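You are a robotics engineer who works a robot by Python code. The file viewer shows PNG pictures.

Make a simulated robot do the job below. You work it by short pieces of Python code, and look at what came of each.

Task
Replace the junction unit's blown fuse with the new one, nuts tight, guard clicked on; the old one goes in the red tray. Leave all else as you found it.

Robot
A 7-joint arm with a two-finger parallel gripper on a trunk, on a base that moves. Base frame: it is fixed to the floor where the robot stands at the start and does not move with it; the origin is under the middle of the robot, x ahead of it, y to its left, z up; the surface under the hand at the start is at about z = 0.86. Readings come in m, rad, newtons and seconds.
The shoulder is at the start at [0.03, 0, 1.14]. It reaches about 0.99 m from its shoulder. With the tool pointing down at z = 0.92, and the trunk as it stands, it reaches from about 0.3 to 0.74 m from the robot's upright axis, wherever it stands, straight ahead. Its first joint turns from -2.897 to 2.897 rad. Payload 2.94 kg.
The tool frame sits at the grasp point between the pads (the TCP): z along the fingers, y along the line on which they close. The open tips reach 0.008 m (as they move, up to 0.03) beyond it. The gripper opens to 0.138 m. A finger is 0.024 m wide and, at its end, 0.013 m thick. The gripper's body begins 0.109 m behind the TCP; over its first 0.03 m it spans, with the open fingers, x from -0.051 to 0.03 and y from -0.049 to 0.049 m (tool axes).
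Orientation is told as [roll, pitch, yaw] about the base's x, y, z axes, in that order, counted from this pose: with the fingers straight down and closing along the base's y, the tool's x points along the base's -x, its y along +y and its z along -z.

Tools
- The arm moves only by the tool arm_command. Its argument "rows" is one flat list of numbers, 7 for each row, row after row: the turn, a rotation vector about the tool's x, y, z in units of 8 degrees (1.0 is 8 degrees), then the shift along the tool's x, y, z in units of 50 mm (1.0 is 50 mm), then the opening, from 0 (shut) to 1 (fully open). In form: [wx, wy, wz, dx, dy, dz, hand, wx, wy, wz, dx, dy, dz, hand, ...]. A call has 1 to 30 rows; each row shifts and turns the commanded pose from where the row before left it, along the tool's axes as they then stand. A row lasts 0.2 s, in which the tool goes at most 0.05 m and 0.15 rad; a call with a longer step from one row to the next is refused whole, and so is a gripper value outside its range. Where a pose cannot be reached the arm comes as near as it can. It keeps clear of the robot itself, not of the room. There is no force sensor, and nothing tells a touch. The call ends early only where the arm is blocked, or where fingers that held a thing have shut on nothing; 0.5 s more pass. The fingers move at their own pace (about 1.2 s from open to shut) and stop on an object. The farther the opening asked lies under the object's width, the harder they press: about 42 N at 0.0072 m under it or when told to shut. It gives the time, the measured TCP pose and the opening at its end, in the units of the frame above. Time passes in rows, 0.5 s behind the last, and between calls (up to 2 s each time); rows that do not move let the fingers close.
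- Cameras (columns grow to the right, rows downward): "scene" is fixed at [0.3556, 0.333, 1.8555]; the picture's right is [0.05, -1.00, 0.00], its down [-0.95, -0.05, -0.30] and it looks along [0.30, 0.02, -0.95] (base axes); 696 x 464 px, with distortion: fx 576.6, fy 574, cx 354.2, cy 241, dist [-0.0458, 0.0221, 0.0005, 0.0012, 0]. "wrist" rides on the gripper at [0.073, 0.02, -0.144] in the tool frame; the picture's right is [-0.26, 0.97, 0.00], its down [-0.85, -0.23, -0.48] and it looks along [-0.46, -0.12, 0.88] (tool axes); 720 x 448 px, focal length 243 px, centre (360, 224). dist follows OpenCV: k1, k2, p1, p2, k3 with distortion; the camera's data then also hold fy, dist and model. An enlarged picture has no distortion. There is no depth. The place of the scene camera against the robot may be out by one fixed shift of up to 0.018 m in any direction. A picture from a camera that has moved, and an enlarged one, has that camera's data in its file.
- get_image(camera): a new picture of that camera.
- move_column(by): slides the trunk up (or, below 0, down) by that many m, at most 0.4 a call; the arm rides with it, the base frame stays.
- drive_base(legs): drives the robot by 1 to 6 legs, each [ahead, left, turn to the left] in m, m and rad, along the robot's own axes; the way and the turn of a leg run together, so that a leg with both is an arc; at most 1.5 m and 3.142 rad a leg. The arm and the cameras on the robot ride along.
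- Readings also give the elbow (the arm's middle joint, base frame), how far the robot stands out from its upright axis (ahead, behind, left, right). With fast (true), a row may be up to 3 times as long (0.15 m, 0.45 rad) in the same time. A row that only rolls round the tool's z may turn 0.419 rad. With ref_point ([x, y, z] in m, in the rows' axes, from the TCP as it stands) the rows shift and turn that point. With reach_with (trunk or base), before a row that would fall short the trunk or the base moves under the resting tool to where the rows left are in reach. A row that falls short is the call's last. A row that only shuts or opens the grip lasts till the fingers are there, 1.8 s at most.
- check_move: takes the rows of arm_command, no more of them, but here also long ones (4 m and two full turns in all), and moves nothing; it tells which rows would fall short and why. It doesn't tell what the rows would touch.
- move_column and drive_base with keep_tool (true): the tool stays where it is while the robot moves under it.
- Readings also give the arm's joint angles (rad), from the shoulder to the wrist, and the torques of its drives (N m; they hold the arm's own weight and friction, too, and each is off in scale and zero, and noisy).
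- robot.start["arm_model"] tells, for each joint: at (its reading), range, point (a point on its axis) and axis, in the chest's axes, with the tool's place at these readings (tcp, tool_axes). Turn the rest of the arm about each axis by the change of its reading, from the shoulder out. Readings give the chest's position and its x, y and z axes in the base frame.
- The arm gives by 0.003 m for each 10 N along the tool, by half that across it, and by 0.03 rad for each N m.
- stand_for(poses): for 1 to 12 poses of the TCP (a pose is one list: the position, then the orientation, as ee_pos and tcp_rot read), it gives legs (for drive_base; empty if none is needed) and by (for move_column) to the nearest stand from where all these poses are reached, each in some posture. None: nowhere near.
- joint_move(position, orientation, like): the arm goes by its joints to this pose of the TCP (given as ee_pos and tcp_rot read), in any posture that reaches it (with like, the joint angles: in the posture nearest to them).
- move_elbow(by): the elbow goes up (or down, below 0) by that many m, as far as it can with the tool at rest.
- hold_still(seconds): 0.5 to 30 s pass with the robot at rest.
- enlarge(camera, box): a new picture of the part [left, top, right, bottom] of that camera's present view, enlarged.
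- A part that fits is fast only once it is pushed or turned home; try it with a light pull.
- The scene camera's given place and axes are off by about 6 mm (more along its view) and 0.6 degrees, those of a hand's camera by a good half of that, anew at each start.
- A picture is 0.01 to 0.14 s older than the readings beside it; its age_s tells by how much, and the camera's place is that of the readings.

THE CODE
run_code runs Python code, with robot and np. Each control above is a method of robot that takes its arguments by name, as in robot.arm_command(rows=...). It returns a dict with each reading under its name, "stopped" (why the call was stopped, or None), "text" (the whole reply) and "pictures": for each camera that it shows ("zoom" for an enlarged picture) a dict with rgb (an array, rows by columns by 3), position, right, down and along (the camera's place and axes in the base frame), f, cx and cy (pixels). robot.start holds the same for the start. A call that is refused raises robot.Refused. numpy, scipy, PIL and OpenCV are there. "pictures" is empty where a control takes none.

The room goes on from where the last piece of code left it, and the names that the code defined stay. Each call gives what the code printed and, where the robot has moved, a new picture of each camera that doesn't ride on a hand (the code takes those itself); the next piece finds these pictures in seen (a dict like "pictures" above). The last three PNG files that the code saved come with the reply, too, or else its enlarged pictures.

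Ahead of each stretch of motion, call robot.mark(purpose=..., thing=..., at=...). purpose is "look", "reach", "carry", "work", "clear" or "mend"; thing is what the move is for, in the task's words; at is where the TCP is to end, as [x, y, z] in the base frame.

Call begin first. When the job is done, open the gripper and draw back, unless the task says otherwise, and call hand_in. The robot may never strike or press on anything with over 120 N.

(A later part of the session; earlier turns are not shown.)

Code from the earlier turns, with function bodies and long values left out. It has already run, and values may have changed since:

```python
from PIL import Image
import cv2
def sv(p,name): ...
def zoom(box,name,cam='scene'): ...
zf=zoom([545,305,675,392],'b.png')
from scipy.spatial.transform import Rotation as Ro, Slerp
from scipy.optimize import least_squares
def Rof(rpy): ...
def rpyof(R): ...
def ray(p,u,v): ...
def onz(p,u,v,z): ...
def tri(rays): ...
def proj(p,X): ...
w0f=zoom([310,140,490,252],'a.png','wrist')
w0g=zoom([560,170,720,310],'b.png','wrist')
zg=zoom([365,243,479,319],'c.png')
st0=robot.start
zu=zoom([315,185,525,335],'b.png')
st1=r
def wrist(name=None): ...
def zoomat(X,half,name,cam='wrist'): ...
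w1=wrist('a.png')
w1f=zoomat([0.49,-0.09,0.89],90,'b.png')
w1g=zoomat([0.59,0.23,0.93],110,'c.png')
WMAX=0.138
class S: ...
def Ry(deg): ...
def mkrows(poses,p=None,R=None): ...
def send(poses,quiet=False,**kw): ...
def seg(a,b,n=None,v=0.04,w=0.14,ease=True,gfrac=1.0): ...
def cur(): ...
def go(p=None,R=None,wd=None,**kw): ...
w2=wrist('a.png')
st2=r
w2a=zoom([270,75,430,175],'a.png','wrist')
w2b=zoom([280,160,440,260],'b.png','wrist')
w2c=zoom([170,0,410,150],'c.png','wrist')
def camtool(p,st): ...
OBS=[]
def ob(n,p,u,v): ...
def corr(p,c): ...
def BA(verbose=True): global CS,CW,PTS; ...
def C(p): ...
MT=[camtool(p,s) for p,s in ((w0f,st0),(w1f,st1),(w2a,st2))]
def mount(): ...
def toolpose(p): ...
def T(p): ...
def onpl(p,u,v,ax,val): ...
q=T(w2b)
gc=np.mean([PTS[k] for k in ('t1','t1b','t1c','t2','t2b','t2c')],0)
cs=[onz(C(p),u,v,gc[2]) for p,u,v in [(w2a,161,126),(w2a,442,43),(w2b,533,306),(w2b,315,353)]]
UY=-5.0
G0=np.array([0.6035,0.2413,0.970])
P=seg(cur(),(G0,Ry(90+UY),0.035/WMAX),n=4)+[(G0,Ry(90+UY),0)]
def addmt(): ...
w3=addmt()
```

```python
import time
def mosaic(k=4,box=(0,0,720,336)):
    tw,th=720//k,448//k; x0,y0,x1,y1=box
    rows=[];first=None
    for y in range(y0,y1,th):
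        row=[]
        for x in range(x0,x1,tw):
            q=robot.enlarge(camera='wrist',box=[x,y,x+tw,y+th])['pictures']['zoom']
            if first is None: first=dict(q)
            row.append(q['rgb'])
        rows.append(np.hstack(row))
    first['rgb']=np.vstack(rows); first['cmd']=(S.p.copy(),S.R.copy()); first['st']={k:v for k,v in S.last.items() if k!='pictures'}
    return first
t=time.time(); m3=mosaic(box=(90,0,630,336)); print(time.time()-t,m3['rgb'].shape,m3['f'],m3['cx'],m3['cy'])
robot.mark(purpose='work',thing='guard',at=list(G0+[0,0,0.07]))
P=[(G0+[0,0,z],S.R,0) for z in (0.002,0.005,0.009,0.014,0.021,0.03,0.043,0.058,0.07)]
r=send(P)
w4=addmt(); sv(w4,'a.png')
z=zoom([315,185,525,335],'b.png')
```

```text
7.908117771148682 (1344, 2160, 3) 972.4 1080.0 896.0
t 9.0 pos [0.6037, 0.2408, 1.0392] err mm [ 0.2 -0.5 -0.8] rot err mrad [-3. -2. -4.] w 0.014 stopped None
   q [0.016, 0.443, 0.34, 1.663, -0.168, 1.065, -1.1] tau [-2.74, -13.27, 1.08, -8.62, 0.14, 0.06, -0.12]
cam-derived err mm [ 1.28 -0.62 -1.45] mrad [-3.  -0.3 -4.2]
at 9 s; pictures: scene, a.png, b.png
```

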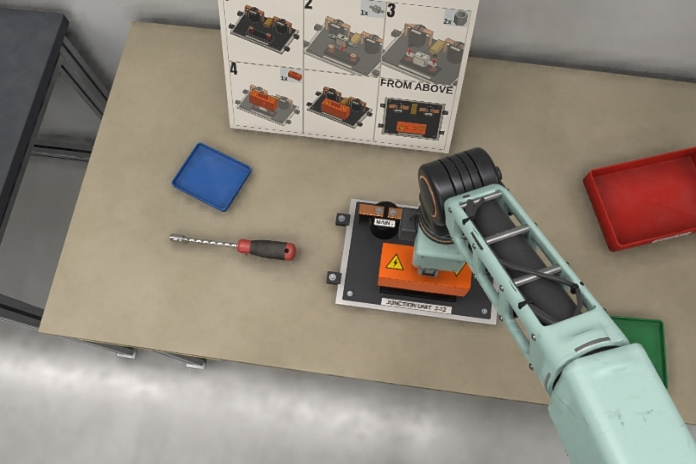

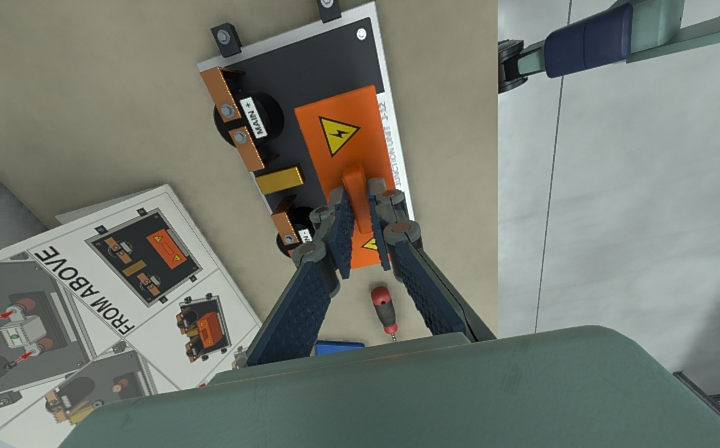

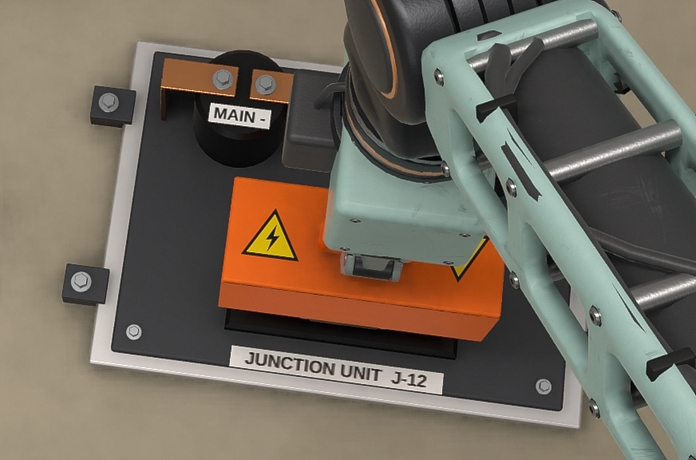

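```python
def zunder(p,u,v,xy):
    x,e=tri([ray(C(p),u,v),(np.r_[xy[:2],0],np.array([0,0,1.]))]); return x[2],e[0]
print(zunder(w1g,496,100,cs[2]),zunder(w0g,610,68,cs[2]),zunder(zg,77,312,cs[2]),zunder(zg,561,376,cs[1]))
m4=mosaic()
sv(m4,'m4.png')
def crop(m,X,half,name,scale=1,aspect=0.65):
    u,v=proj(C(m),X) if len(X)==3 else X; x0=int(max(0,u-half)); y0=int(max(0,v-half*aspect))
    q=dict(m); im=m['rgb'][y0:int(y0+2*half*aspect),x0:int(x0+2*half)]
    q['rgb']=cv2.resize(im,None,fx=scale,fy=scale,interpolation=cv2.INTER_CUBIC)
    q['f']=m['f']*scale; q['cx']=(m['cx']-x0)*scale; q['cy']=(m['cy']-y0)*scale
    if name: sv(q,name)
    return q
for z in (0.855,0.86,0.865):
    print(z,'w2',onz(C(w2),505.5,10,z),onz(C(w2),502.5,310,z),'w1',onz(C(w1),33,131,z),onz(C(w1),660,2,z))
import os; os.remove('m4.png')
crop(m4,[0.694,0.084,0.87],130,'a.png',3)
zoom([490,222,526,258],'b.png')
crop(m4,(1990,800),400,'c.png',1);
```

```text
(np.float64(0.8773713900759128), 5.516754528224817e-05) (np.float64(0.879335772106566), 0.000116936804473492) (np.float64(0.8773408081612721), 0.00035497458324990793) (np.float64(0.8793685856124264), 0.00017435778522673393)
0.855 w2 [0.4232 0.1585 0.855 ] [0.4551 0.5815 0.855 ] w1 [ 0.3773 -0.3983  0.855 ] [0.4414 0.3595 0.855 ]
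0.86 w2 [0.4257 0.1589 0.86  ] [0.4571 0.575  0.86  ] w1 [ 0.3783 -0.392   0.86  ] [0.4414 0.3547 0.86  ]
0.865 w2 [0.4282 0.1592 0.865 ] [0.4591 0.5684 0.865 ] w1 [ 0.3793 -0.3856  0.865 ] [0.4414 0.3499 0.865 ]
at 9 s; pictures: a.png, b.png, c.png
```

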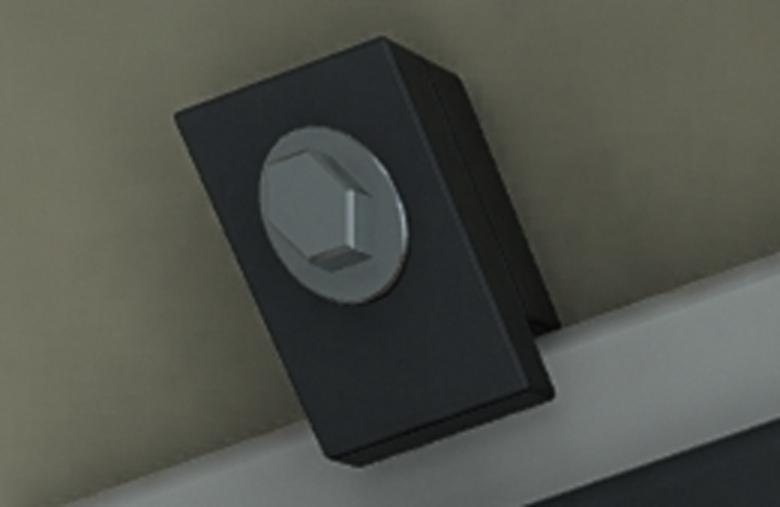

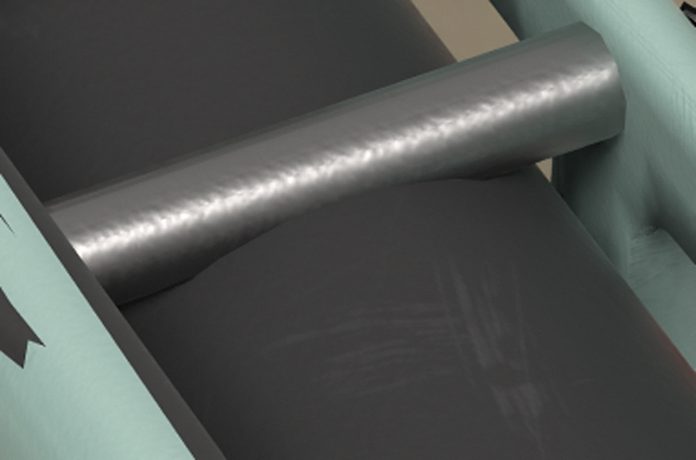

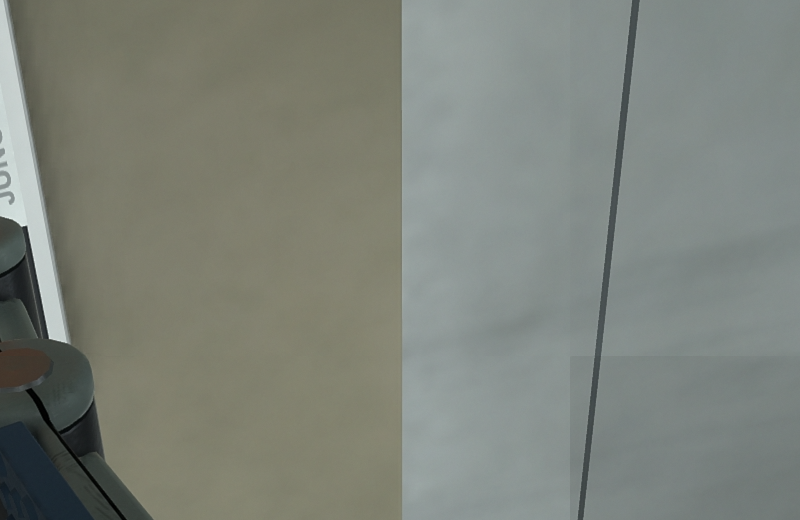

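```python
q=crop(m4,[0.694,0.084,0.87],130,None,3)
a=onz(C(q),386,37,0.877); print(a,zunder(q,461,76,a))
G1=np.array([0.535,0.50,0.954])
def curve(pts,R2=None,g=None,v=0.035,w=0.14,rspan=(0,1),slow=(0.008,0.005),n=None,acc=0.015):
    # bezier through control points, eased speed
    pts=np.array([S.p]+[np.array(x,float) for x in pts]); from scipy.special import comb
    t=np.linspace(0,1,400); k=len(pts)-1
    B=sum(comb(k,i)*((1-t)**(k-i)*t**i)[:,None]*pts[i] for i in range(k+1))
    s=np.r_[0,np.cumsum(np.linalg.norm(np.diff(B,axis=0),axis=1))]; L=s[-1]
    R2=S.R if R2 is None else R2; g=S.g if g is None else g
    rv=Ro.from_matrix(S.R.T@R2).as_rotvec() if np.ndim(R2)==2 else np.array(R2); ang=np.linalg.norm(rv)
    vv=np.minimum(v,np.minimum(np.sqrt(slow[0]**2+2*acc*s),np.sqrt(slow[1]**2+2*acc*0.6*(L-s))))
    if ang>1e-6:
        m=(s/L>=rspan[0]-0.01)&(s/L<=rspan[1]+0.01); vv[m]=np.minimum(vv[m],w/ang*L*(rspan[1]-rspan[0]))
    tt=np.r_[0,np.cumsum(np.diff(s)/(0.5*(vv[1:]+vv[:-1])))]; n=int(np.ceil(tt[-1])) if n is None else n
    out=[]
    for x in np.linspace(0,tt[-1],n+1)[1:]:
        si=np.interp(x,tt,s); p=np.array([np.interp(si,s,B[:,j]) for j in range(3)])
        f=np.clip((si/L-rspan[0])/(rspan[1]-rspan[0]),0,1)
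        out.append((p,S.R@Ro.from_rotvec(rv*f).as_matrix(),g))
    return out
robot.mark(purpose='carry',thing='guard',at=list(G1))
P=curve([[0.56,0.40,1.05],[G1[0],G1[1],1.05],[G1[0],G1[1],1.03],G1+[0,0,0.003]])+[(G1,S.R,0)]
print(np.array([p[0] for p in P]))
r=send(P)
w5=addmt(); sv(w5,'a.png')
zu2=zoom([365,243,479,319],'b.png')
z=robot.enlarge(camera='wrist',box=[270,70,450,182])['pictures']['zoom']; sv(z,'c.png'); w5g=z
```

```text
[0.6834 0.0737 0.877 ] (np.float64(0.8636206170702093), 1.6197005201999243e-05)
[[0.5997 0.2553 1.0409]
 [0.5923 0.2825 1.0424]
 [0.5835 0.3149 1.044 ]
 [0.5748 0.3473 1.0451]
 [0.5662 0.3797 1.0455]
 [0.5577 0.4122 1.0448]
 [0.5492 0.4445 1.0416]
 [0.5412 0.4756 1.0322]
 [0.5361 0.4957 1.0082]
 [0.5351 0.4996 0.9831]
 [0.535  0.5    0.9659]
 [0.535  0.5    0.957 ]
 [0.535  0.5    0.954 ]]
t 11.9 pos [0.5359, 0.5006, 0.9543] err mm [0.9 0.6 0.3] rot err mrad [-1. -2. -4.] w 0.014 stopped None
   q [-0.496, 0.724, 0.367, 1.473, -0.288, 0.998, -0.541] tau [-2.97, -15.65, 1.93, -7.75, 0.13, 0.06, -0.02]
cam-derived err mm [1.   0.35 0.25] mrad [-1.5 -0.4 -3.7]
at 12 s; pictures: scene, a.png, b.png, c.png
```

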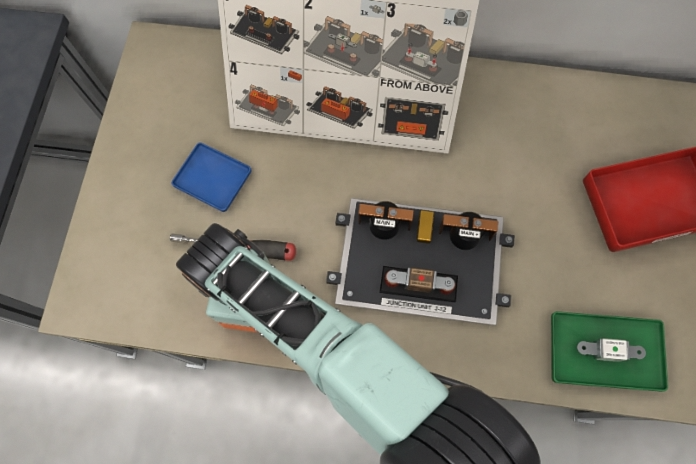

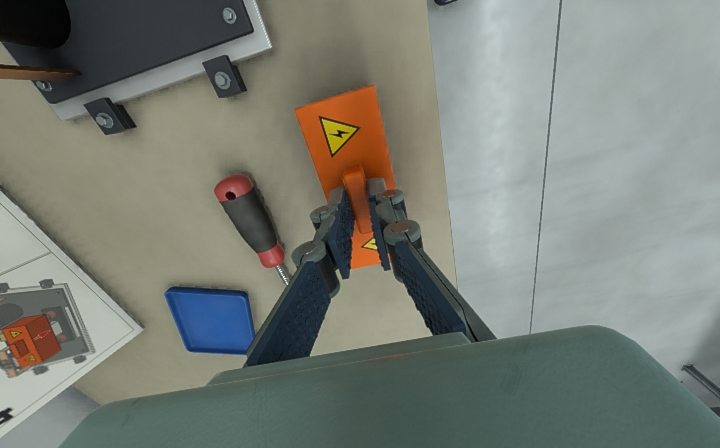

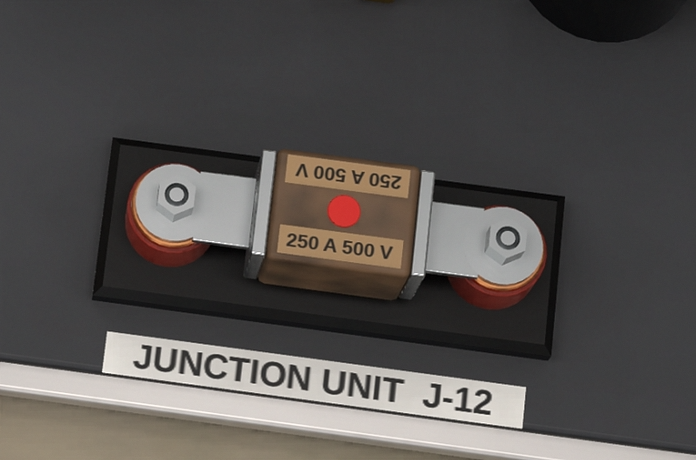

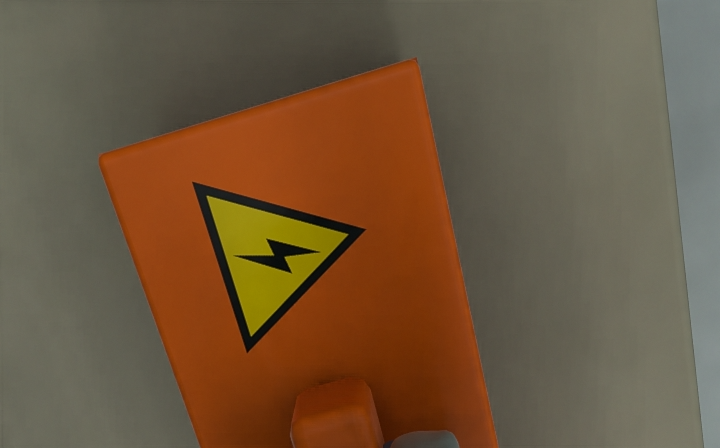

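```python
zn=zoom([378,252,462,308],'a.png')
m5=mosaic(box=(0,0,540,336))
crop(m5,(1000,900),400,'b.png',1)
def rect(p,cen,half,res=0.0001,yaw=0,corrd=False,hy=None):
    # top-down metric view: right=-y, down=-x (turned by yaw)
    q=p if corrd else C(p); n=int(2*half/res); m=n if hy is None else int(2*hy/res)
    a=(np.arange(n)-n/2)*res; b=(np.arange(m)-m/2)*res; U,V=np.meshgrid(a,b)
    c,s=np.cos(np.radians(yaw)),np.sin(np.radians(yaw))
    X=np.stack([cen[0]-V*c+U*s,cen[1]-U*c-V*s,np.full_like(U,cen[2])],-1).reshape(-1,3)
    uv=proj(q,X).reshape(m,n,2).astype(np.float32)
    return cv2.remap(p['rgb'],uv[...,0],uv[...,1],cv2.INTER_CUBIC)
for z in (0.91,0.915,0.92,0.925):
    a,b=onz(C(zu2),176,194,z),onz(C(zu2),507.5,237,z); print(z,a,b,(a+b)/2,np.linalg.norm(a-b),np.degrees(np.arctan2(*(a-b)[:2])),onz(C(zu2),344,211,z))
a,b=onz(C(zu2),176,194,.917),onz(C(zu2),507.5,237,.917)
Image.fromarray(np.hstack([rect(zn,a,0.018),rect(zn,b,0.018)])).save('c.png')
```

```text
0.91 [0.611 0.287 0.91 ] [0.6032 0.1944 0.91  ] [0.6071 0.2407 0.91  ] 0.09293055539025338 4.808159495475341 [0.6084 0.2399 0.91  ]
0.915 [0.6097 0.2872 0.915 ] [0.602  0.1951 0.915 ] [0.6058 0.2411 0.915 ] 0.09243724092329364 4.808159495475332 [0.6071 0.2404 0.915 ]
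0.92 [0.6084 0.2874 0.92  ] [0.6007 0.1958 0.92  ] [0.6046 0.2416 0.92  ] 0.0919439264563338 4.808159495475258 [0.6059 0.2409 0.92  ]
0.925 [0.6071 0.2877 0.925 ] [0.5994 0.1966 0.925 ] [0.6033 0.2421 0.925 ] 0.09145061198937407 4.8081594954753175 [0.6046 0.2414 0.925 ]
at 12 s; pictures: a.png, b.png, c.png
```

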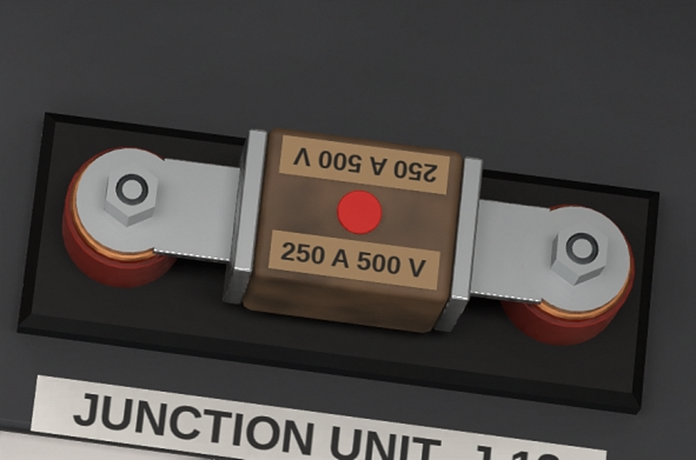

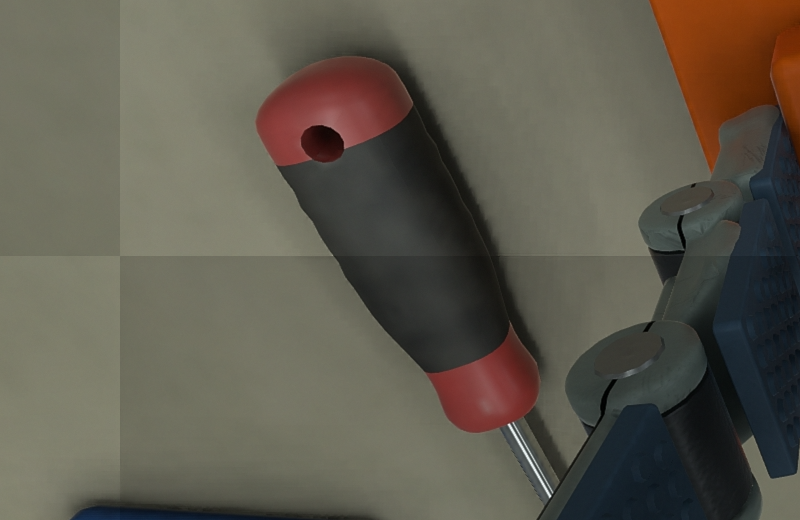

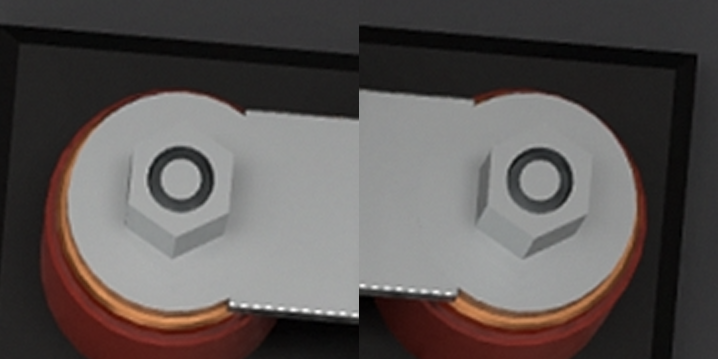

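```python
robot.mark(purpose='clear',thing='guard',at=list(G1+[0,0,0.03]))
g=0.024/WMAX
r=send([(G1,S.R,g),(G1+[0,0,0.01],S.R,g),(G1+[0,0,0.03],S.R,g)])
w6g=zoom([270,70,450,182],'c.png','wrist')
NL=np.array([0.6080,0.2872]); NR=np.array([0.6002,0.1956])
tgt=np.r_[NL,0.972]
robot.mark(purpose='reach',thing='left nut',at=list(tgt))
P=curve([G1+[0.01,-0.03,0.06],np.r_[NL,1.02],tgt],R2=[0,0,np.radians(210)],g=0.02/WMAX,w=0.145)
print(len(P),robot.check_move(rows=mkrows(P))['text'])
r=send(P)
w7=addmt(); sv(w7,'a.png')
m7=mosaic()
w7n=zoomat(np.r_[NL,0.925],60,'b.png')
```

```text
t 13.3 pos [0.5345, 0.5, 0.9841] err mm [-0.5  0.   0.1] rot err mrad [-1. -2. -4.] w 0.024 stopped None
   q [-0.487, 0.677, 0.379, 1.461, -0.271, 1.054, -0.553] tau [-3.11, -15.4, 1.98, -8.7, 0.14, 0.09, -0.05]
26 every row is in reach
t 19.1 pos [0.6066, 0.2873, 0.972] err mm [-1.4  0.1  0. ] rot err mrad [-1. -5. -1.] w 0.02 stopped None
   q [-0.653, 0.588, -0.44, 1.677, 0.297, 0.939, 2.286] tau [-2.59, -13.94, -2.83, -7.68, 0.16, -0.04, -0.14]
cam-derived err mm [ 2.21  0.56 -0.43] mrad [-0.6 -3.3  1.4]
at 19 s; pictures: scene, c.png, a.png, b.png
```

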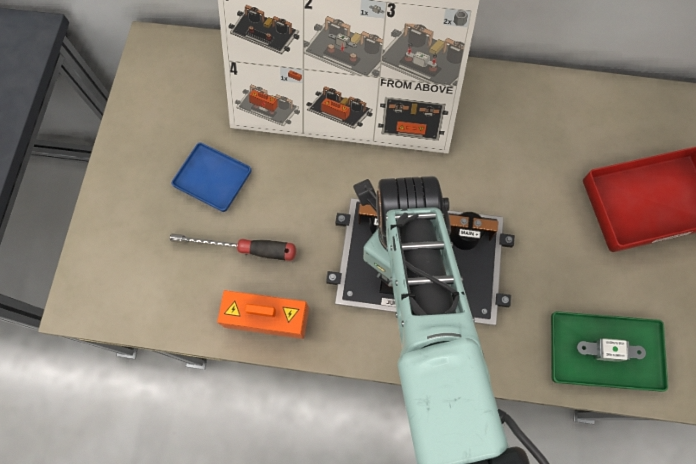

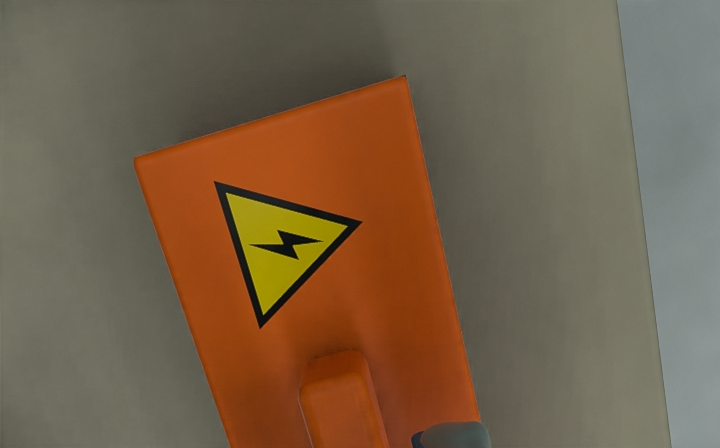

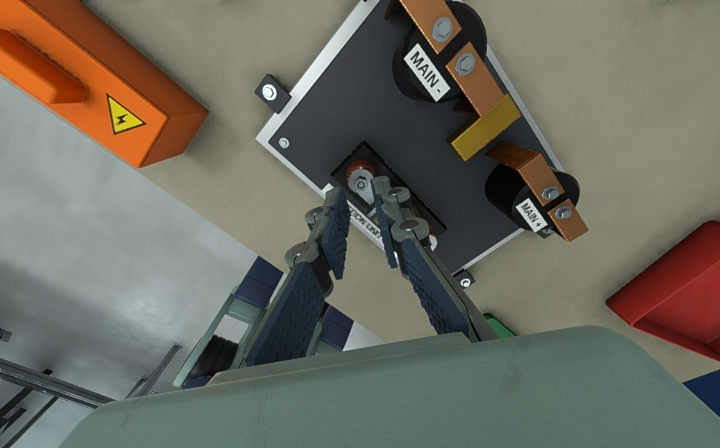

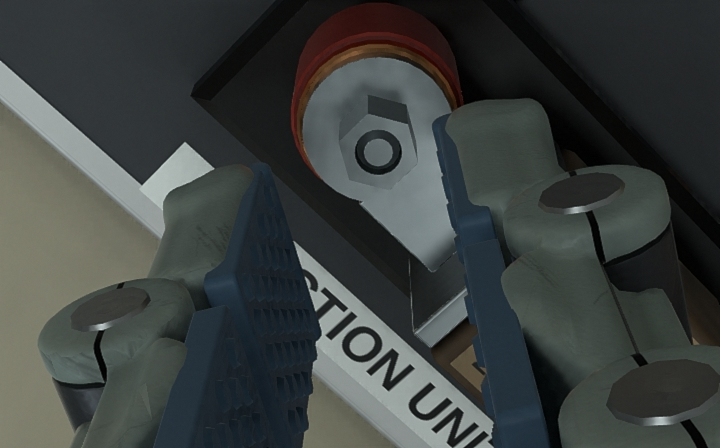

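```python
Image.fromarray(rect(zu,[0.69,0.235,0.93],0.11,res=0.00025,hy=0.04)).save('a.png')
Image.fromarray(rect(m7,[0.69,0.235,0.93],0.11,res=0.00025,hy=0.04)).save('b.png')
Image.fromarray(rect(m3,[0.69,0.235,0.93],0.11,res=0.00025,hy=0.04)).save('c.png')
```

```text
at 19 s; pictures: a.png, b.png, c.png
```

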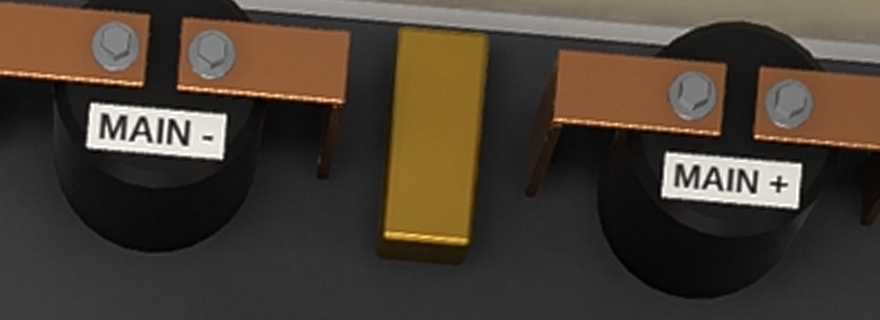

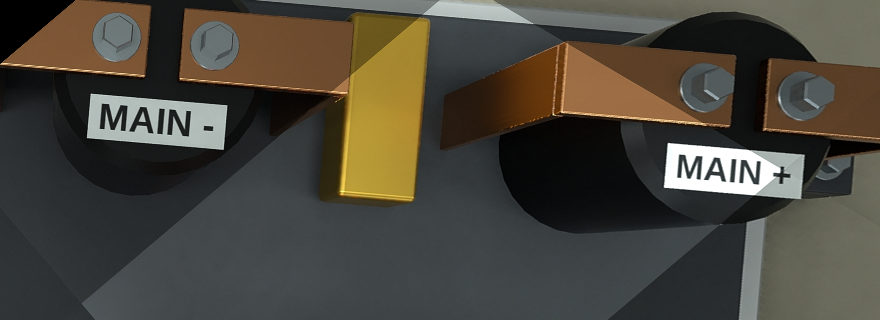

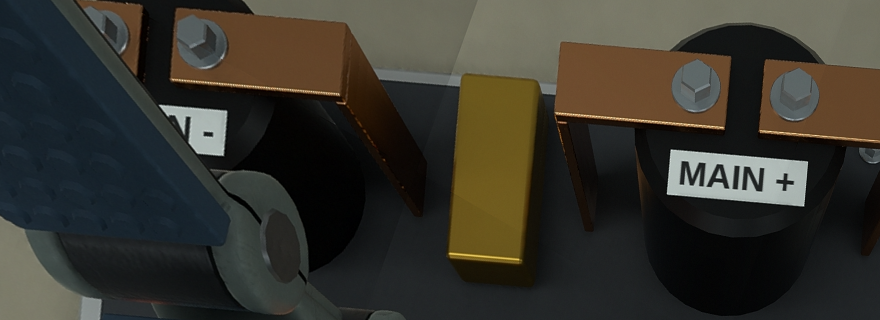

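```python
def evenout(m,w,k=4):
    x0=round(w['cx']-m['cx']/k); y0=round(w['cy']-m['cy']/k); im=m['rgb'].astype(np.float32)
    for i in range(im.shape[0]//448):
        for j in range(im.shape[1]//720):
            t=im[i*448:(i+1)*448,j*720:(j+1)*720]; ref=w['rgb'][y0+i*448//k:y0+(i+1)*448//k,x0+j*720//k:x0+(j+1)*720//k].astype(np.float32)
            s=cv2.resize(t,(720//k,448//k),interpolation=cv2.INTER_AREA)
            t*=np.median((ref+1)/(s+1),axis=(0,1))
    m['rgb']=np.clip(im,0,255).astype(np.uint8); return m
for m,w in ((m3,w3),(m4,w4),(m5,w5),(m7,w7)): evenout(m,w)
def rp(cen,half,hy,res,u,v): return np.array([cen[0]+hy-v*res,cen[1]+half-u*res,cen[2]])
LM={}
def gray(a): return cv2.cvtColor(a,cv2.COLOR_RGB2GRAY).astype(np.float32)
def deflm(n,p,X,half=0.006):
    X=np.array(X,float); LM[n]=dict(X=X,half=half,T=gray(rect(p,X,half,res=0.000125)))
for n,u,v in (('M-a',104,126),('M-b',208,136),('M+a',680,176),('M+b',785,186)): deflm(n,zu,rp([0.69,0.235,0.93],0.11,0.04,0.00025,u,v),0.007)
for i,(u,v) in enumerate([(160,358),(225,366),(290,376),(365,386),(455,399)]): deflm('L%d'%i,zu2,onz(C(zu2),u,v,0.878),0.006)
deflm('La',zu2,onz(C(zu2),103,373,0.878),0.004); deflm('Lb',zu2,onz(C(zu2),523,428,0.878),0.004)
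deflm('Lc',zu2,onz(C(zu2),107,332,0.878),0.004); deflm('Ld',zu2,onz(C(zu2),526,387,0.878),0.004)
deflm('oF1',zu2,onz(C(zu2),315,172,0.927),0.006);deflm('oF2',zu2,onz(C(zu2),370,250,0.927),0.006)
def match(p,n,q=None,search=0.005):
    L=LM[n]; X=PTS.get(n,L['X']); q=C(p) if q is None else q
    u,v=proj(q,X); H,W=p['rgb'].shape[:2]
    if not(10<u<W-10 and 10<v<H-10): return None
    res=0.000125; I=gray(rect(dict(q,rgb=p['rgb']),X,L['half']+search,res=res,corrd=True))
    R=cv2.matchTemplate(cv2.GaussianBlur(I,(0,0),2),cv2.GaussianBlur(L['T'],(0,0),2),cv2.TM_CCOEFF_NORMED)
    _,s,_,(x,y)=cv2.minMaxLoc(R); c=(I.shape[0]-L['T'].shape[0])/2
    if min(x,y)==0 or max(x,y)>=R.shape[0]-1: return None
    X2=X+[-(y-c)*res,-(x-c)*res,0]; return s,proj(q,X2),(X2-X)[:2]*1000
def addview(p,names=None,thr=0.88,verbose=True):
    out=[]
    for n in (names or LM):
        m=match(p,n)
        if m and m[0]>thr and not any(o[0]==n and key(o[1])==key(p) for o in OBS): ob(n,p,*m[1]); out.append((n,round(m[0],2),tuple(m[2].round(1).tolist())))
    if verbose: print(out)
def key(p): return tuple(np.round(p['position'],4).tolist())+tuple(np.round(p['right'],4).tolist())
for p in (zu2,zu,w0g,w1g,w2a,w2c,m3,m4,m5,w7n,m7): addview(p)
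```

```text
[('L0', 0.99, (0.0, 0.0)), ('L1', 1.0, (0.0, 0.0)), ('L2', 0.99, (0.0, 0.0)), ('L3', 0.99, (0.0, 0.0)), ('L4', 0.99, (0.0, 0.0)), ('La', 1.0, (0.0, 0.0)), ('Lb', 1.0, (0.0, 0.0)), ('Lc', 1.0, (0.0, 0.0)), ('Ld', 1.0, (0.0, 0.0)), ('oF1', 1.0, (0.0, 0.0)), ('oF2', 1.0, (0.0, 0.0))]
[('M-a', 1.0, (0.0, 0.0)), ('M-b', 1.0, (0.0, 0.0)), ('M+a', 1.0, (0.0, 0.0)), ('M+b', 1.0, (0.0, 0.0))]
[('M-a', 0.99, (1.5, 2.4)), ('M-b', 0.99, (1.6, 2.4)), ('L1', 0.92, (0.1, -0.1)), ('L2', 0.93, (0.1, -0.1)), ('L3', 0.97, (0.1, 0.0)), ('L4', 0.96, (0.1, 0.0)), ('Lc', 1.0, (0.1, -0.4)), ('Ld', 1.0, (0.2, 0.1))]
[('L0', 0.98, (-0.1, -0.1)), ('L1', 0.99, (-0.1, -0.1)), ('L2', 0.97, (-0.1, -0.1)), ('L3', 0.97, (0.0, 0.0)), ('L4', 0.97, (0.0, 0.0)), ('La', 0.97, (-0.4, -0.1)), ('Lb', 0.99, (-0.2, 0.0)), ('Lc', 1.0, (-0.1, -0.1)), ('Ld', 1.0, (0.0, 0.0))]
[('L2', 0.91, (-0.1, -0.1)), ('Lb', 0.92, (1.2, -0.1)), ('Ld', 0.96, (0.0, 0.0))]
[('M+a', 0.99, (-0.1, 0.1)), ('M+b', 1.0, (-0.1, 0.0)), ('L3', 0.89, (0.0, -0.1)), ('L4', 0.88, (0.1, -0.1))]
[('M-b', 0.93, (1.0, -0.1)), ('M+a', 0.99, (0.6, -1.4)), ('M+b', 0.99, (0.6, -1.5)), ('L2', 0.92, (0.4, -1.6)), ('L3', 0.92, (0.2, -1.6)), ('La', 0.89, (1.9, -1.7)), ('Lb', 0.91, (1.8, -1.6)), ('Lc', 0.99, (-4.4, -1.2)), ('Ld', 0.91, (0.4, -1.4))]
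[('M-b', 0.99, (-0.1, -0.4)), ('M+a', 0.99, (-0.5, -0.8)), ('M+b', 0.99, (-0.5, -0.9)), ('Lb', 0.92, (1.1, -1.0)), ('Ld', 0.94, (-2.1, -0.6))]
[]
[('L2', 0.99, (2.8, 0.2)), ('Lc', 1.0, (2.8, 0.2))]
[('M-a', 0.99, (2.4, -0.1)), ('M-b', 0.99, (2.4, -0.1)), ('M+a', 0.99, (2.2, -0.6)), ('M+b', 0.96, (2.2, -0.8)), ('L3', 0.92, (2.8, 0.4))]
at 19 s; pictures: none, as the robot has not moved
```

```python
for n in ('La','Lb','Lc','Ld'): LM.pop(n)
OBS=[o for o in OBS if o[0] not in ('La','Lb','Lc','Ld')]
ob('NL0',zu2,176,194); ob('NL0',w7n,379,152)
VIEWS={}
def regview(p,st,cmd): VIEWS[key(p)]=dict(p={k:v for k,v in p.items() if k!='rgb'},ee=np.array(st['ee_pos']),R=Rof(st['tcp_rot']),cmd=cmd)
regview(w0f,st0,None); regview(w1f,st1,None)
for p,i in ((w2,0),(w3,1),(w4,2),(w5,3),(w6g,4),(w7,5)): regview(p,S.log[i][3],S.log[i][:2])
def Rcam(p): return Ro.from_matrix(np.c_[p['right'],p['down'],p['along']]).as_matrix()
def withpose(p,t,R):
    q=dict(p); q['position']=t; q['right'],q['down'],q['along']=R.T; return q
def prior(v):
    a,Ra=toolpose(v['p']); return (a+v['ee'])/2,Ro.from_matrix([Ra,v['R']]).mean().as_matrix()
TOBS=[] # fixed points in the tool frame: (X, picture, u, v, sigma)
def BA2(show=()):
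    global CW,CS,PTS,MT
    MT=[(v['R'].T@(v['p']['position']-v['ee']),v['R'].T@Rcam(v['p'])) for v in VIEWS.values()]
    tm,Rm=mount()
    cnt={}
    for o in OBS: cnt.setdefault(o[0],set()).add(key(o[1]))
    obs=[o for o in OBS if len(cnt[o[0]])>1]
    names=sorted({o[0] for o in obs}); idx={n:i for i,n in enumerate(names)}
    keys=[k for k in VIEWS if any(key(o[1])==k for o in obs)]; kid={k:i for i,k in enumerate(keys)}; nv=len(keys)
    pr=[prior(VIEWS[k]) for k in keys]; P0=np.array([a for a,b in pr]); RR0=np.array([b for a,b in pr])
    X0=np.array([tri([ray(C(o[1]),o[2],o[3]) for o in obs if o[0]==n])[0] for n in names])
    oi=np.array([idx[o[0]] for o in obs]); ov=np.array([kid.get(key(o[1]),nv) for o in obs])
    assert all((o[4]=='s')==(i==nv) for o,i in zip(obs,ov))
    uv=np.array([[(o[2]-o[1]['cx'])/o[1]['f'],(o[3]-o[1]['cy'])/o[1]['f']] for o in obs])
    Rs=Rcam(zu)
    def poses(x):
        d=x[12:12+6*nv].reshape(-1,6); return P0+d[:,:3],Ro.from_rotvec(d[:,3:]).as_matrix()@RR0,d
    def f(x):
        Pt,Rt,d=poses(x); X=x[12+6*nv:].reshape(-1,3)
        pc=np.vstack([Pt+Rt@(tm+Rm@x[:3]),zu['position']+Rs@x[6:9]])
        Rc=np.concatenate([Rt@(Rm@Ro.from_rotvec(x[3:6]).as_matrix()),[Rs@Ro.from_rotvec(x[9:12]).as_matrix()]])
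        Y=np.einsum('nij,ni->nj',Rc[ov],X[oi]-pc[ov])
        return np.concatenate([x[:3]/0.003,x[3:6]/0.005,x[6:9]/0.012,x[9:12]/0.01,(d/([0.0007]*3+[0.0012]*3)).ravel(),((Y[:,:2]-uv*Y[:,2:])/0.00025).ravel()])
    s=least_squares(f,np.r_[CW,CS,np.zeros(6*nv),X0.ravel()],x_scale=0.001,loss='soft_l1',f_scale=2)
    sd=np.sqrt(np.diag(np.linalg.inv(s.jac.T@s.jac)))
    CW,CS=s.x[:6],s.x[6:12]; o0=12+6*nv; PTS={n:s.x[o0+3*i:o0+3+3*i] for n,i in idx.items()}
    Pt,Rt,d=poses(s.x)
    print('CW',(CW*1000).round(1),(sd[:6]*1000).round(1),'cam in tool',tm+Rm@CW[:3],'\nCS',(CS*1000).round(1),'rms mm',np.sqrt(np.mean(s.fun[o0:]**2))*0.25)
    for k,i in kid.items():
        v=VIEWS[k]; v['fit']=(Pt[i],Rt[i])
        if v['cmd'] is not None and i>=nv-8: print(' view',i,Pt[i],'yaw',round(np.degrees(rpyof(Rt[i])[2])),'fit-cmd',((Pt[i]-v['cmd'][0])*1000).round(2),(Ro.from_matrix(Rt[i]@v['cmd'][1].T).as_rotvec()*1000).round(1))
    for n in show:
        if n in idx: print(n,PTS[n],(sd[o0+3*idx[n]:o0+3+3*idx[n]]*1000).round(1))
    for o,e in zip(obs,s.fun[o0:].reshape(-1,2)*0.25):
        if np.linalg.norm(e)>0.7: print('  big',o[0],o[2:],e)
def C(p):
    if p['position'][2]>1.8: return corr(p,CS)
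    v=VIEWS.get(key(p))
    if v is None: return corr(p,CW)
    t,R=v.get('fit') or prior(v); tm,Rm=mount()
    return corr(withpose(p,t+R@tm,R@Rm),CW)
BA2(show=('NL0','L2','M-a','M+a','t1','t2','nh+','nh-','ndot'))
q=T(w7n)
print('L tip',onpl(q,268,163,1,-0.01),onpl(q,321,327,1,-0.01),'x',onpl(q,262,163,0,0.012),onpl(q,435,116,0,0.012),onpl(q,458,260,0,-0.012),onpl(q,321,327,0,-0.012))
print('finger back',onpl(q,165,195,0,0.012),onpl(q,540,100,0,0.012))
```

```text
CW [-0.3  4.9  1.9 -3.  -0.4 -6. ] [0.6 1.7 2.9 1.7 1.8 2.2] cam in tool [ 0.0669  0.0177 -0.1435] 
CS [  3.1 -10.6   6.5   3.1 -10.2   2.3] rms mm 0.11196725057102243
 view 2 [0.6019 0.2429 1.0195] yaw 85 fit-cmd [ 0.9   0.87 -0.54] [-3.4 -1.8  2.6]
 view 3 [0.6038 0.2406 0.9685] yaw 85 fit-cmd [ 0.34 -0.66 -1.49] [-3.4 -3.9 -3.4]
 view 4 [0.6048 0.2414 1.0391] yaw 85 fit-cmd [ 1.3   0.11 -0.9 ] [-3.1 -1.3 -3.9]
 view 5 [0.6085 0.2871 0.9717] yaw -125 fit-cmd [ 0.51 -0.08 -0.31] [-1.  -4.2  0.4]
NL0 [0.609  0.2869 0.9189] [0.5 0.5 3.5]
L2 [0.5677 0.251  0.8778] [0.4 0.4 3.4]
M-a [0.6982 0.3185 0.9319] [0.6 0.6 3.4]
M+a [0.6855 0.1747 0.9316] [0.6 0.5 3.4]
t1 [0.5945 0.2744 0.9367] [0.5 0.5 3.4]
t2 [0.6149 0.2077 0.9363] [0.4 0.4 3.4]
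nh+ [ 0.5076 -0.0353  0.8847] [0.7 0.6 3.5]
nh- [ 0.5043 -0.1275  0.8846] [0.9 0.9 3.6]
ndot [ 0.5058 -0.0814  0.8993] [0.8 0.7 3.5]
L tip [ 0.0125 -0.01    0.0218] [-0.0105 -0.01    0.0228] x [ 0.012  -0.0111  0.024 ] [0.012  0.0105 0.0251] [-0.012   0.0082  0.0367] [-0.012  -0.0105  0.0261]
finger back [ 0.012  -0.0231  0.0213] [0.012  0.0229 0.0212]
at 19 s; pictures: none, as the robot has not moved
```

```python
cL=crop(w1,(250,245),45,'a.png',8,aspect=0.8); cR=crop(w1,(490,192),45,'b.png',8,aspect=0.8)
for z in (0,0.004,0.008):
    print(z,onz(T(w1),256.5,218,z),onz(T(w1),272,246,z),onz(T(w0f),621,104,z),onz(T(w0f),629,247,z))
a=onz(C(w7n),367.5,113,0.9189); b=onz(C(w7n),409,124,0.9189); print(a,b,zunder(w7n,368,95,a),zunder(w7n,408,105,b))
Image.fromarray(rect(w7n,PTS['NL0'],0.018,res=0.00006)).save('c.png')
```

```text
0 [ 0.0135 -0.068   0.    ] [-0.0096 -0.0674  0.    ] [0.0135 0.0679 0.    ] [-0.0103  0.0678  0.    ]
0.004 [ 0.012  -0.0704  0.004 ] [-0.0118 -0.0698  0.004 ] [0.012  0.0693 0.004 ] [-0.0124  0.0692  0.004 ]
0.008 [ 0.0105 -0.0727  0.008 ] [-0.0139 -0.0722  0.008 ] [0.0105 0.0706 0.008 ] [-0.0146  0.0706  0.008 ]
[0.6123 0.2916 0.9189] [0.6148 0.2862 0.9189] (np.float64(0.9105493393776136), 2.9245628031995667e-05) (np.float64(0.9102434392425818), 2.8986618785491796e-05)
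at 19 s; pictures: a.png, b.png, c.png
```

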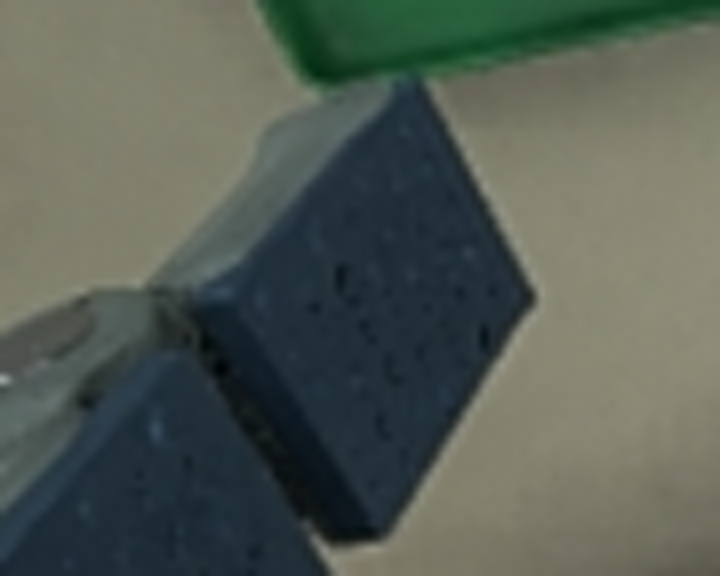

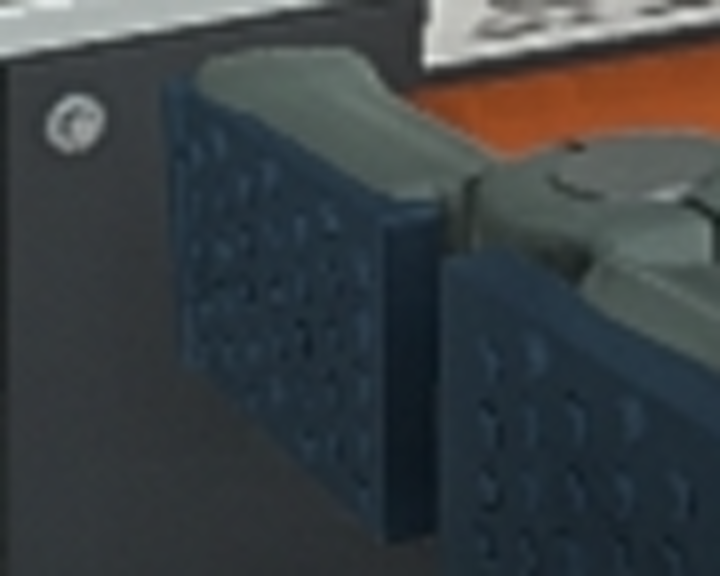

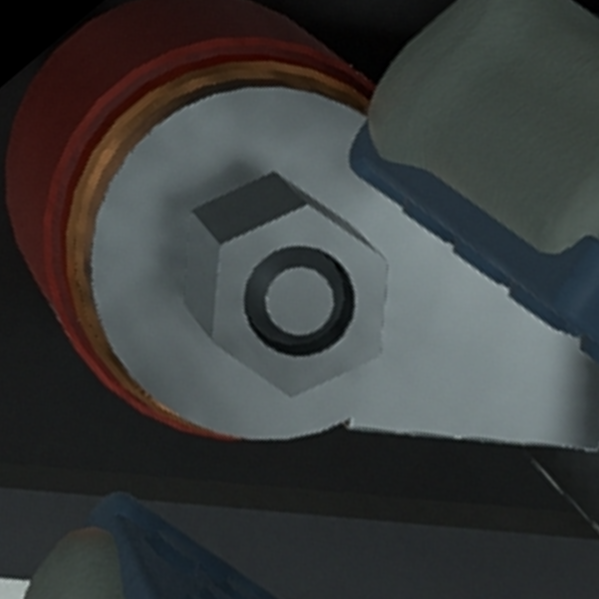

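```python
NLc=np.array([0.6085,0.2870]); ZN=0.940
robot.mark(purpose='reach',thing='left nut',at=[*NLc,ZN])
g=0.016/WMAX
P=[(np.r_[NLc,z],S.R,g) for z in (0.964,0.953,0.944,ZN)]+[(np.r_[NLc,ZN],S.R,0)]
r=send(P)
BOX=[302,160,422,235]
def look(name='b.png',mos=False):
    p=zoom(BOX,name,'wrist') if name else robot.enlarge(camera='wrist',box=BOX)['pictures']['zoom']
    regview(p,S.last,(S.p.copy(),S.R.copy()))
    if mos:
        S.m=evenout(mosaic(),wrist()); addview(S.m,thr=0.93)
    return p
n8=look(mos=True)
Image.fromarray(rect(n8,PTS['NL0'],0.018,res=0.00006)).save('c.png')
```

```text
t 20.9 pos [0.6093, 0.288, 0.9392] err mm [ 0.8  1.  -0.8] rot err mrad [ 2. -0.  2.] w 0.01 stopped None
   q [-0.635, 0.641, -0.421, 1.691, 0.323, 0.876, 2.265] tau [-2.07, -14.62, -4.54, -8.47, -0.05, -0.44, -0.09]
[('M-a', 0.98, (0.2, 1.1)), ('M-b', 0.99, (0.1, 1.1)), ('M+a', 0.98, (0.2, 1.4)), ('M+b', 0.94, (0.2, 1.6))]
at 21 s; pictures: scene, b.png, c.png
```

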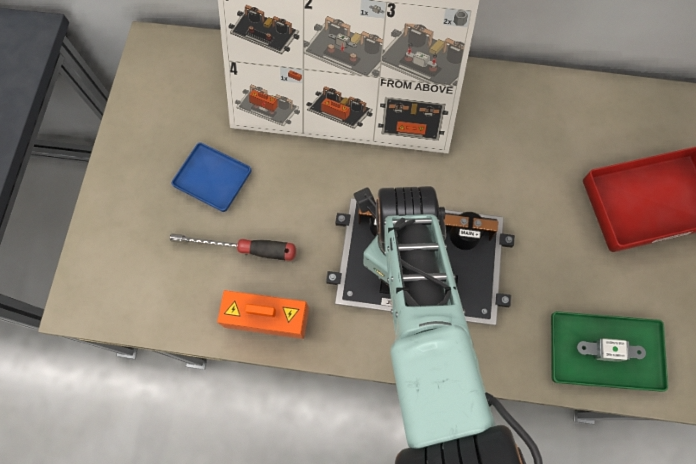

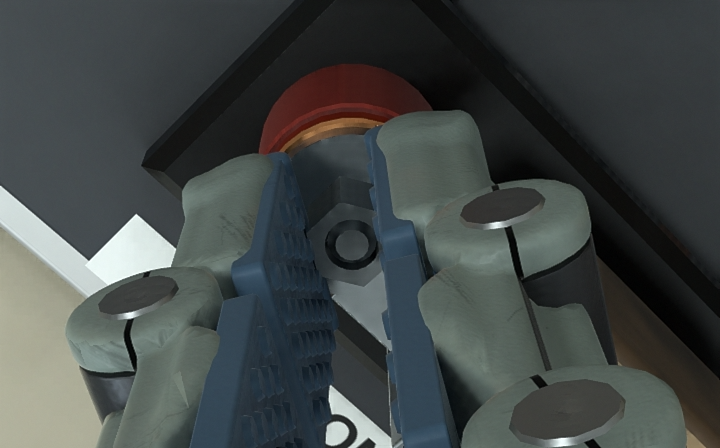

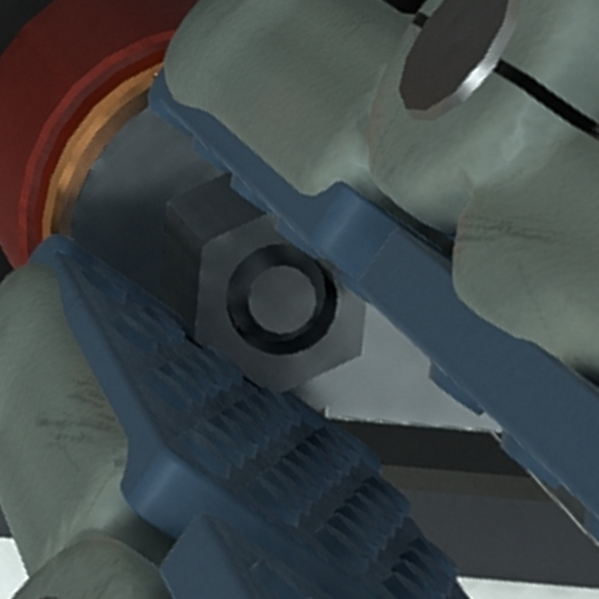

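```python
ob('NL0',n8,351.5,244)
print('nut in tool',[onz(T(n8),351.5,244,z) for z in (0.018,0.0205,0.023)])
def roll(deg,step=22,dz=0,g=None,ease=True,p=None,R=None):
    p=S.p if p is None else p; R=S.R if R is None else R; g=S.g if g is None else g
    n=int(np.ceil(abs(deg)/step))+(1 if ease else 0); wt=np.ones(n)
    if ease and n>2: wt[0]=wt[-1]=0.5
    s=np.cumsum(wt)/wt.sum()
    return [(p+[0,0,dz*t],R@Ro.from_rotvec([0,0,-np.radians(deg)*t]).as_matrix(),g) for t in s]
robot.mark(purpose='work',thing='left nut',at=[*NLc,ZN])
r=send(roll(24,step=6))
n9=look()
Image.fromarray(rect(n9,PTS['NL0'],0.018,res=0.00006)).save('c.png')
```

```text
nut in tool [array([0.0003, 0.    , 0.018 ]), array([-0.0007, -0.0003,  0.0205]), array([-0.0017, -0.0005,  0.023 ])]
t 22.3 pos [0.6091, 0.2881, 0.9393] err mm [ 0.6  1.1 -0.7] rot err mrad [ 2. -0. -2.] w 0.01 stopped None
   q [-0.565, 0.625, -0.323, 1.691, 0.248, 0.866, 1.904] tau [-2.14, -14.34, -2.69, -7.49, -0.03, -0.07, -0.07]
at 22 s; pictures: scene, b.png, c.png
```

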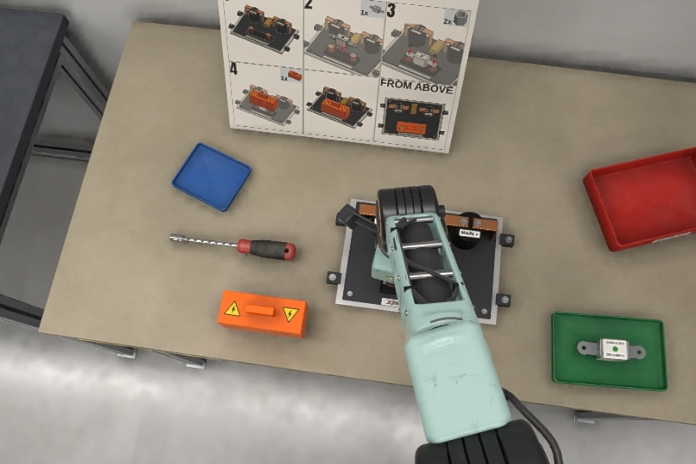

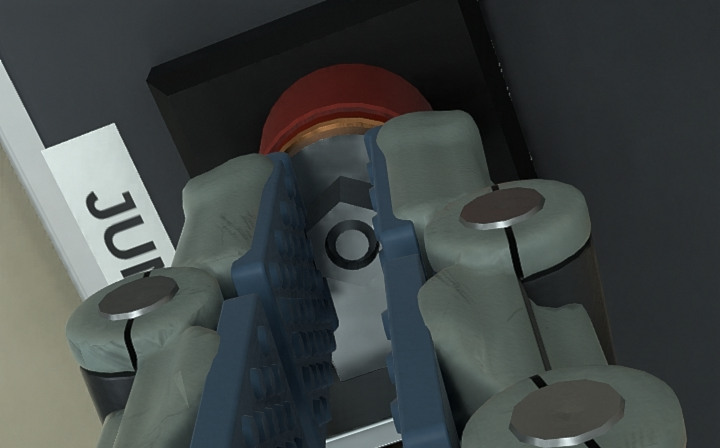

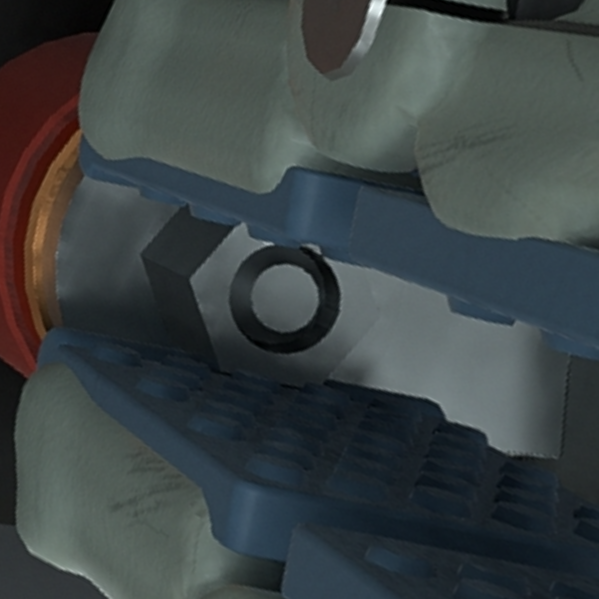

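```python
P=roll(276,step=23)
print(robot.check_move(rows=mkrows(P))['text'])
r=send(P)
n10=look(mos=True)
Image.fromarray(rect(n10,PTS['NL0'],0.018,res=0.00006)).save('c.png')
```

```text
every row is in reach
t 25.3 pos [0.6095, 0.2864, 0.941] err mm [ 1.  -0.6  1. ] rot err mrad [-5. -6.  1.] w 0.01 stopped None
   q [0.222, 0.744, 0.777, 1.695, -0.621, 0.963, -2.262] tau [-2.83, -12.97, 4.46, -5.47, 0.35, 0.38, -0.08]
[('M-a', 0.98, (0.9, 0.5)), ('M-b', 0.99, (0.8, 0.4)), ('oF1', 0.98, (2.1, -0.1))]
at 25 s; pictures: scene, b.png, c.png
```

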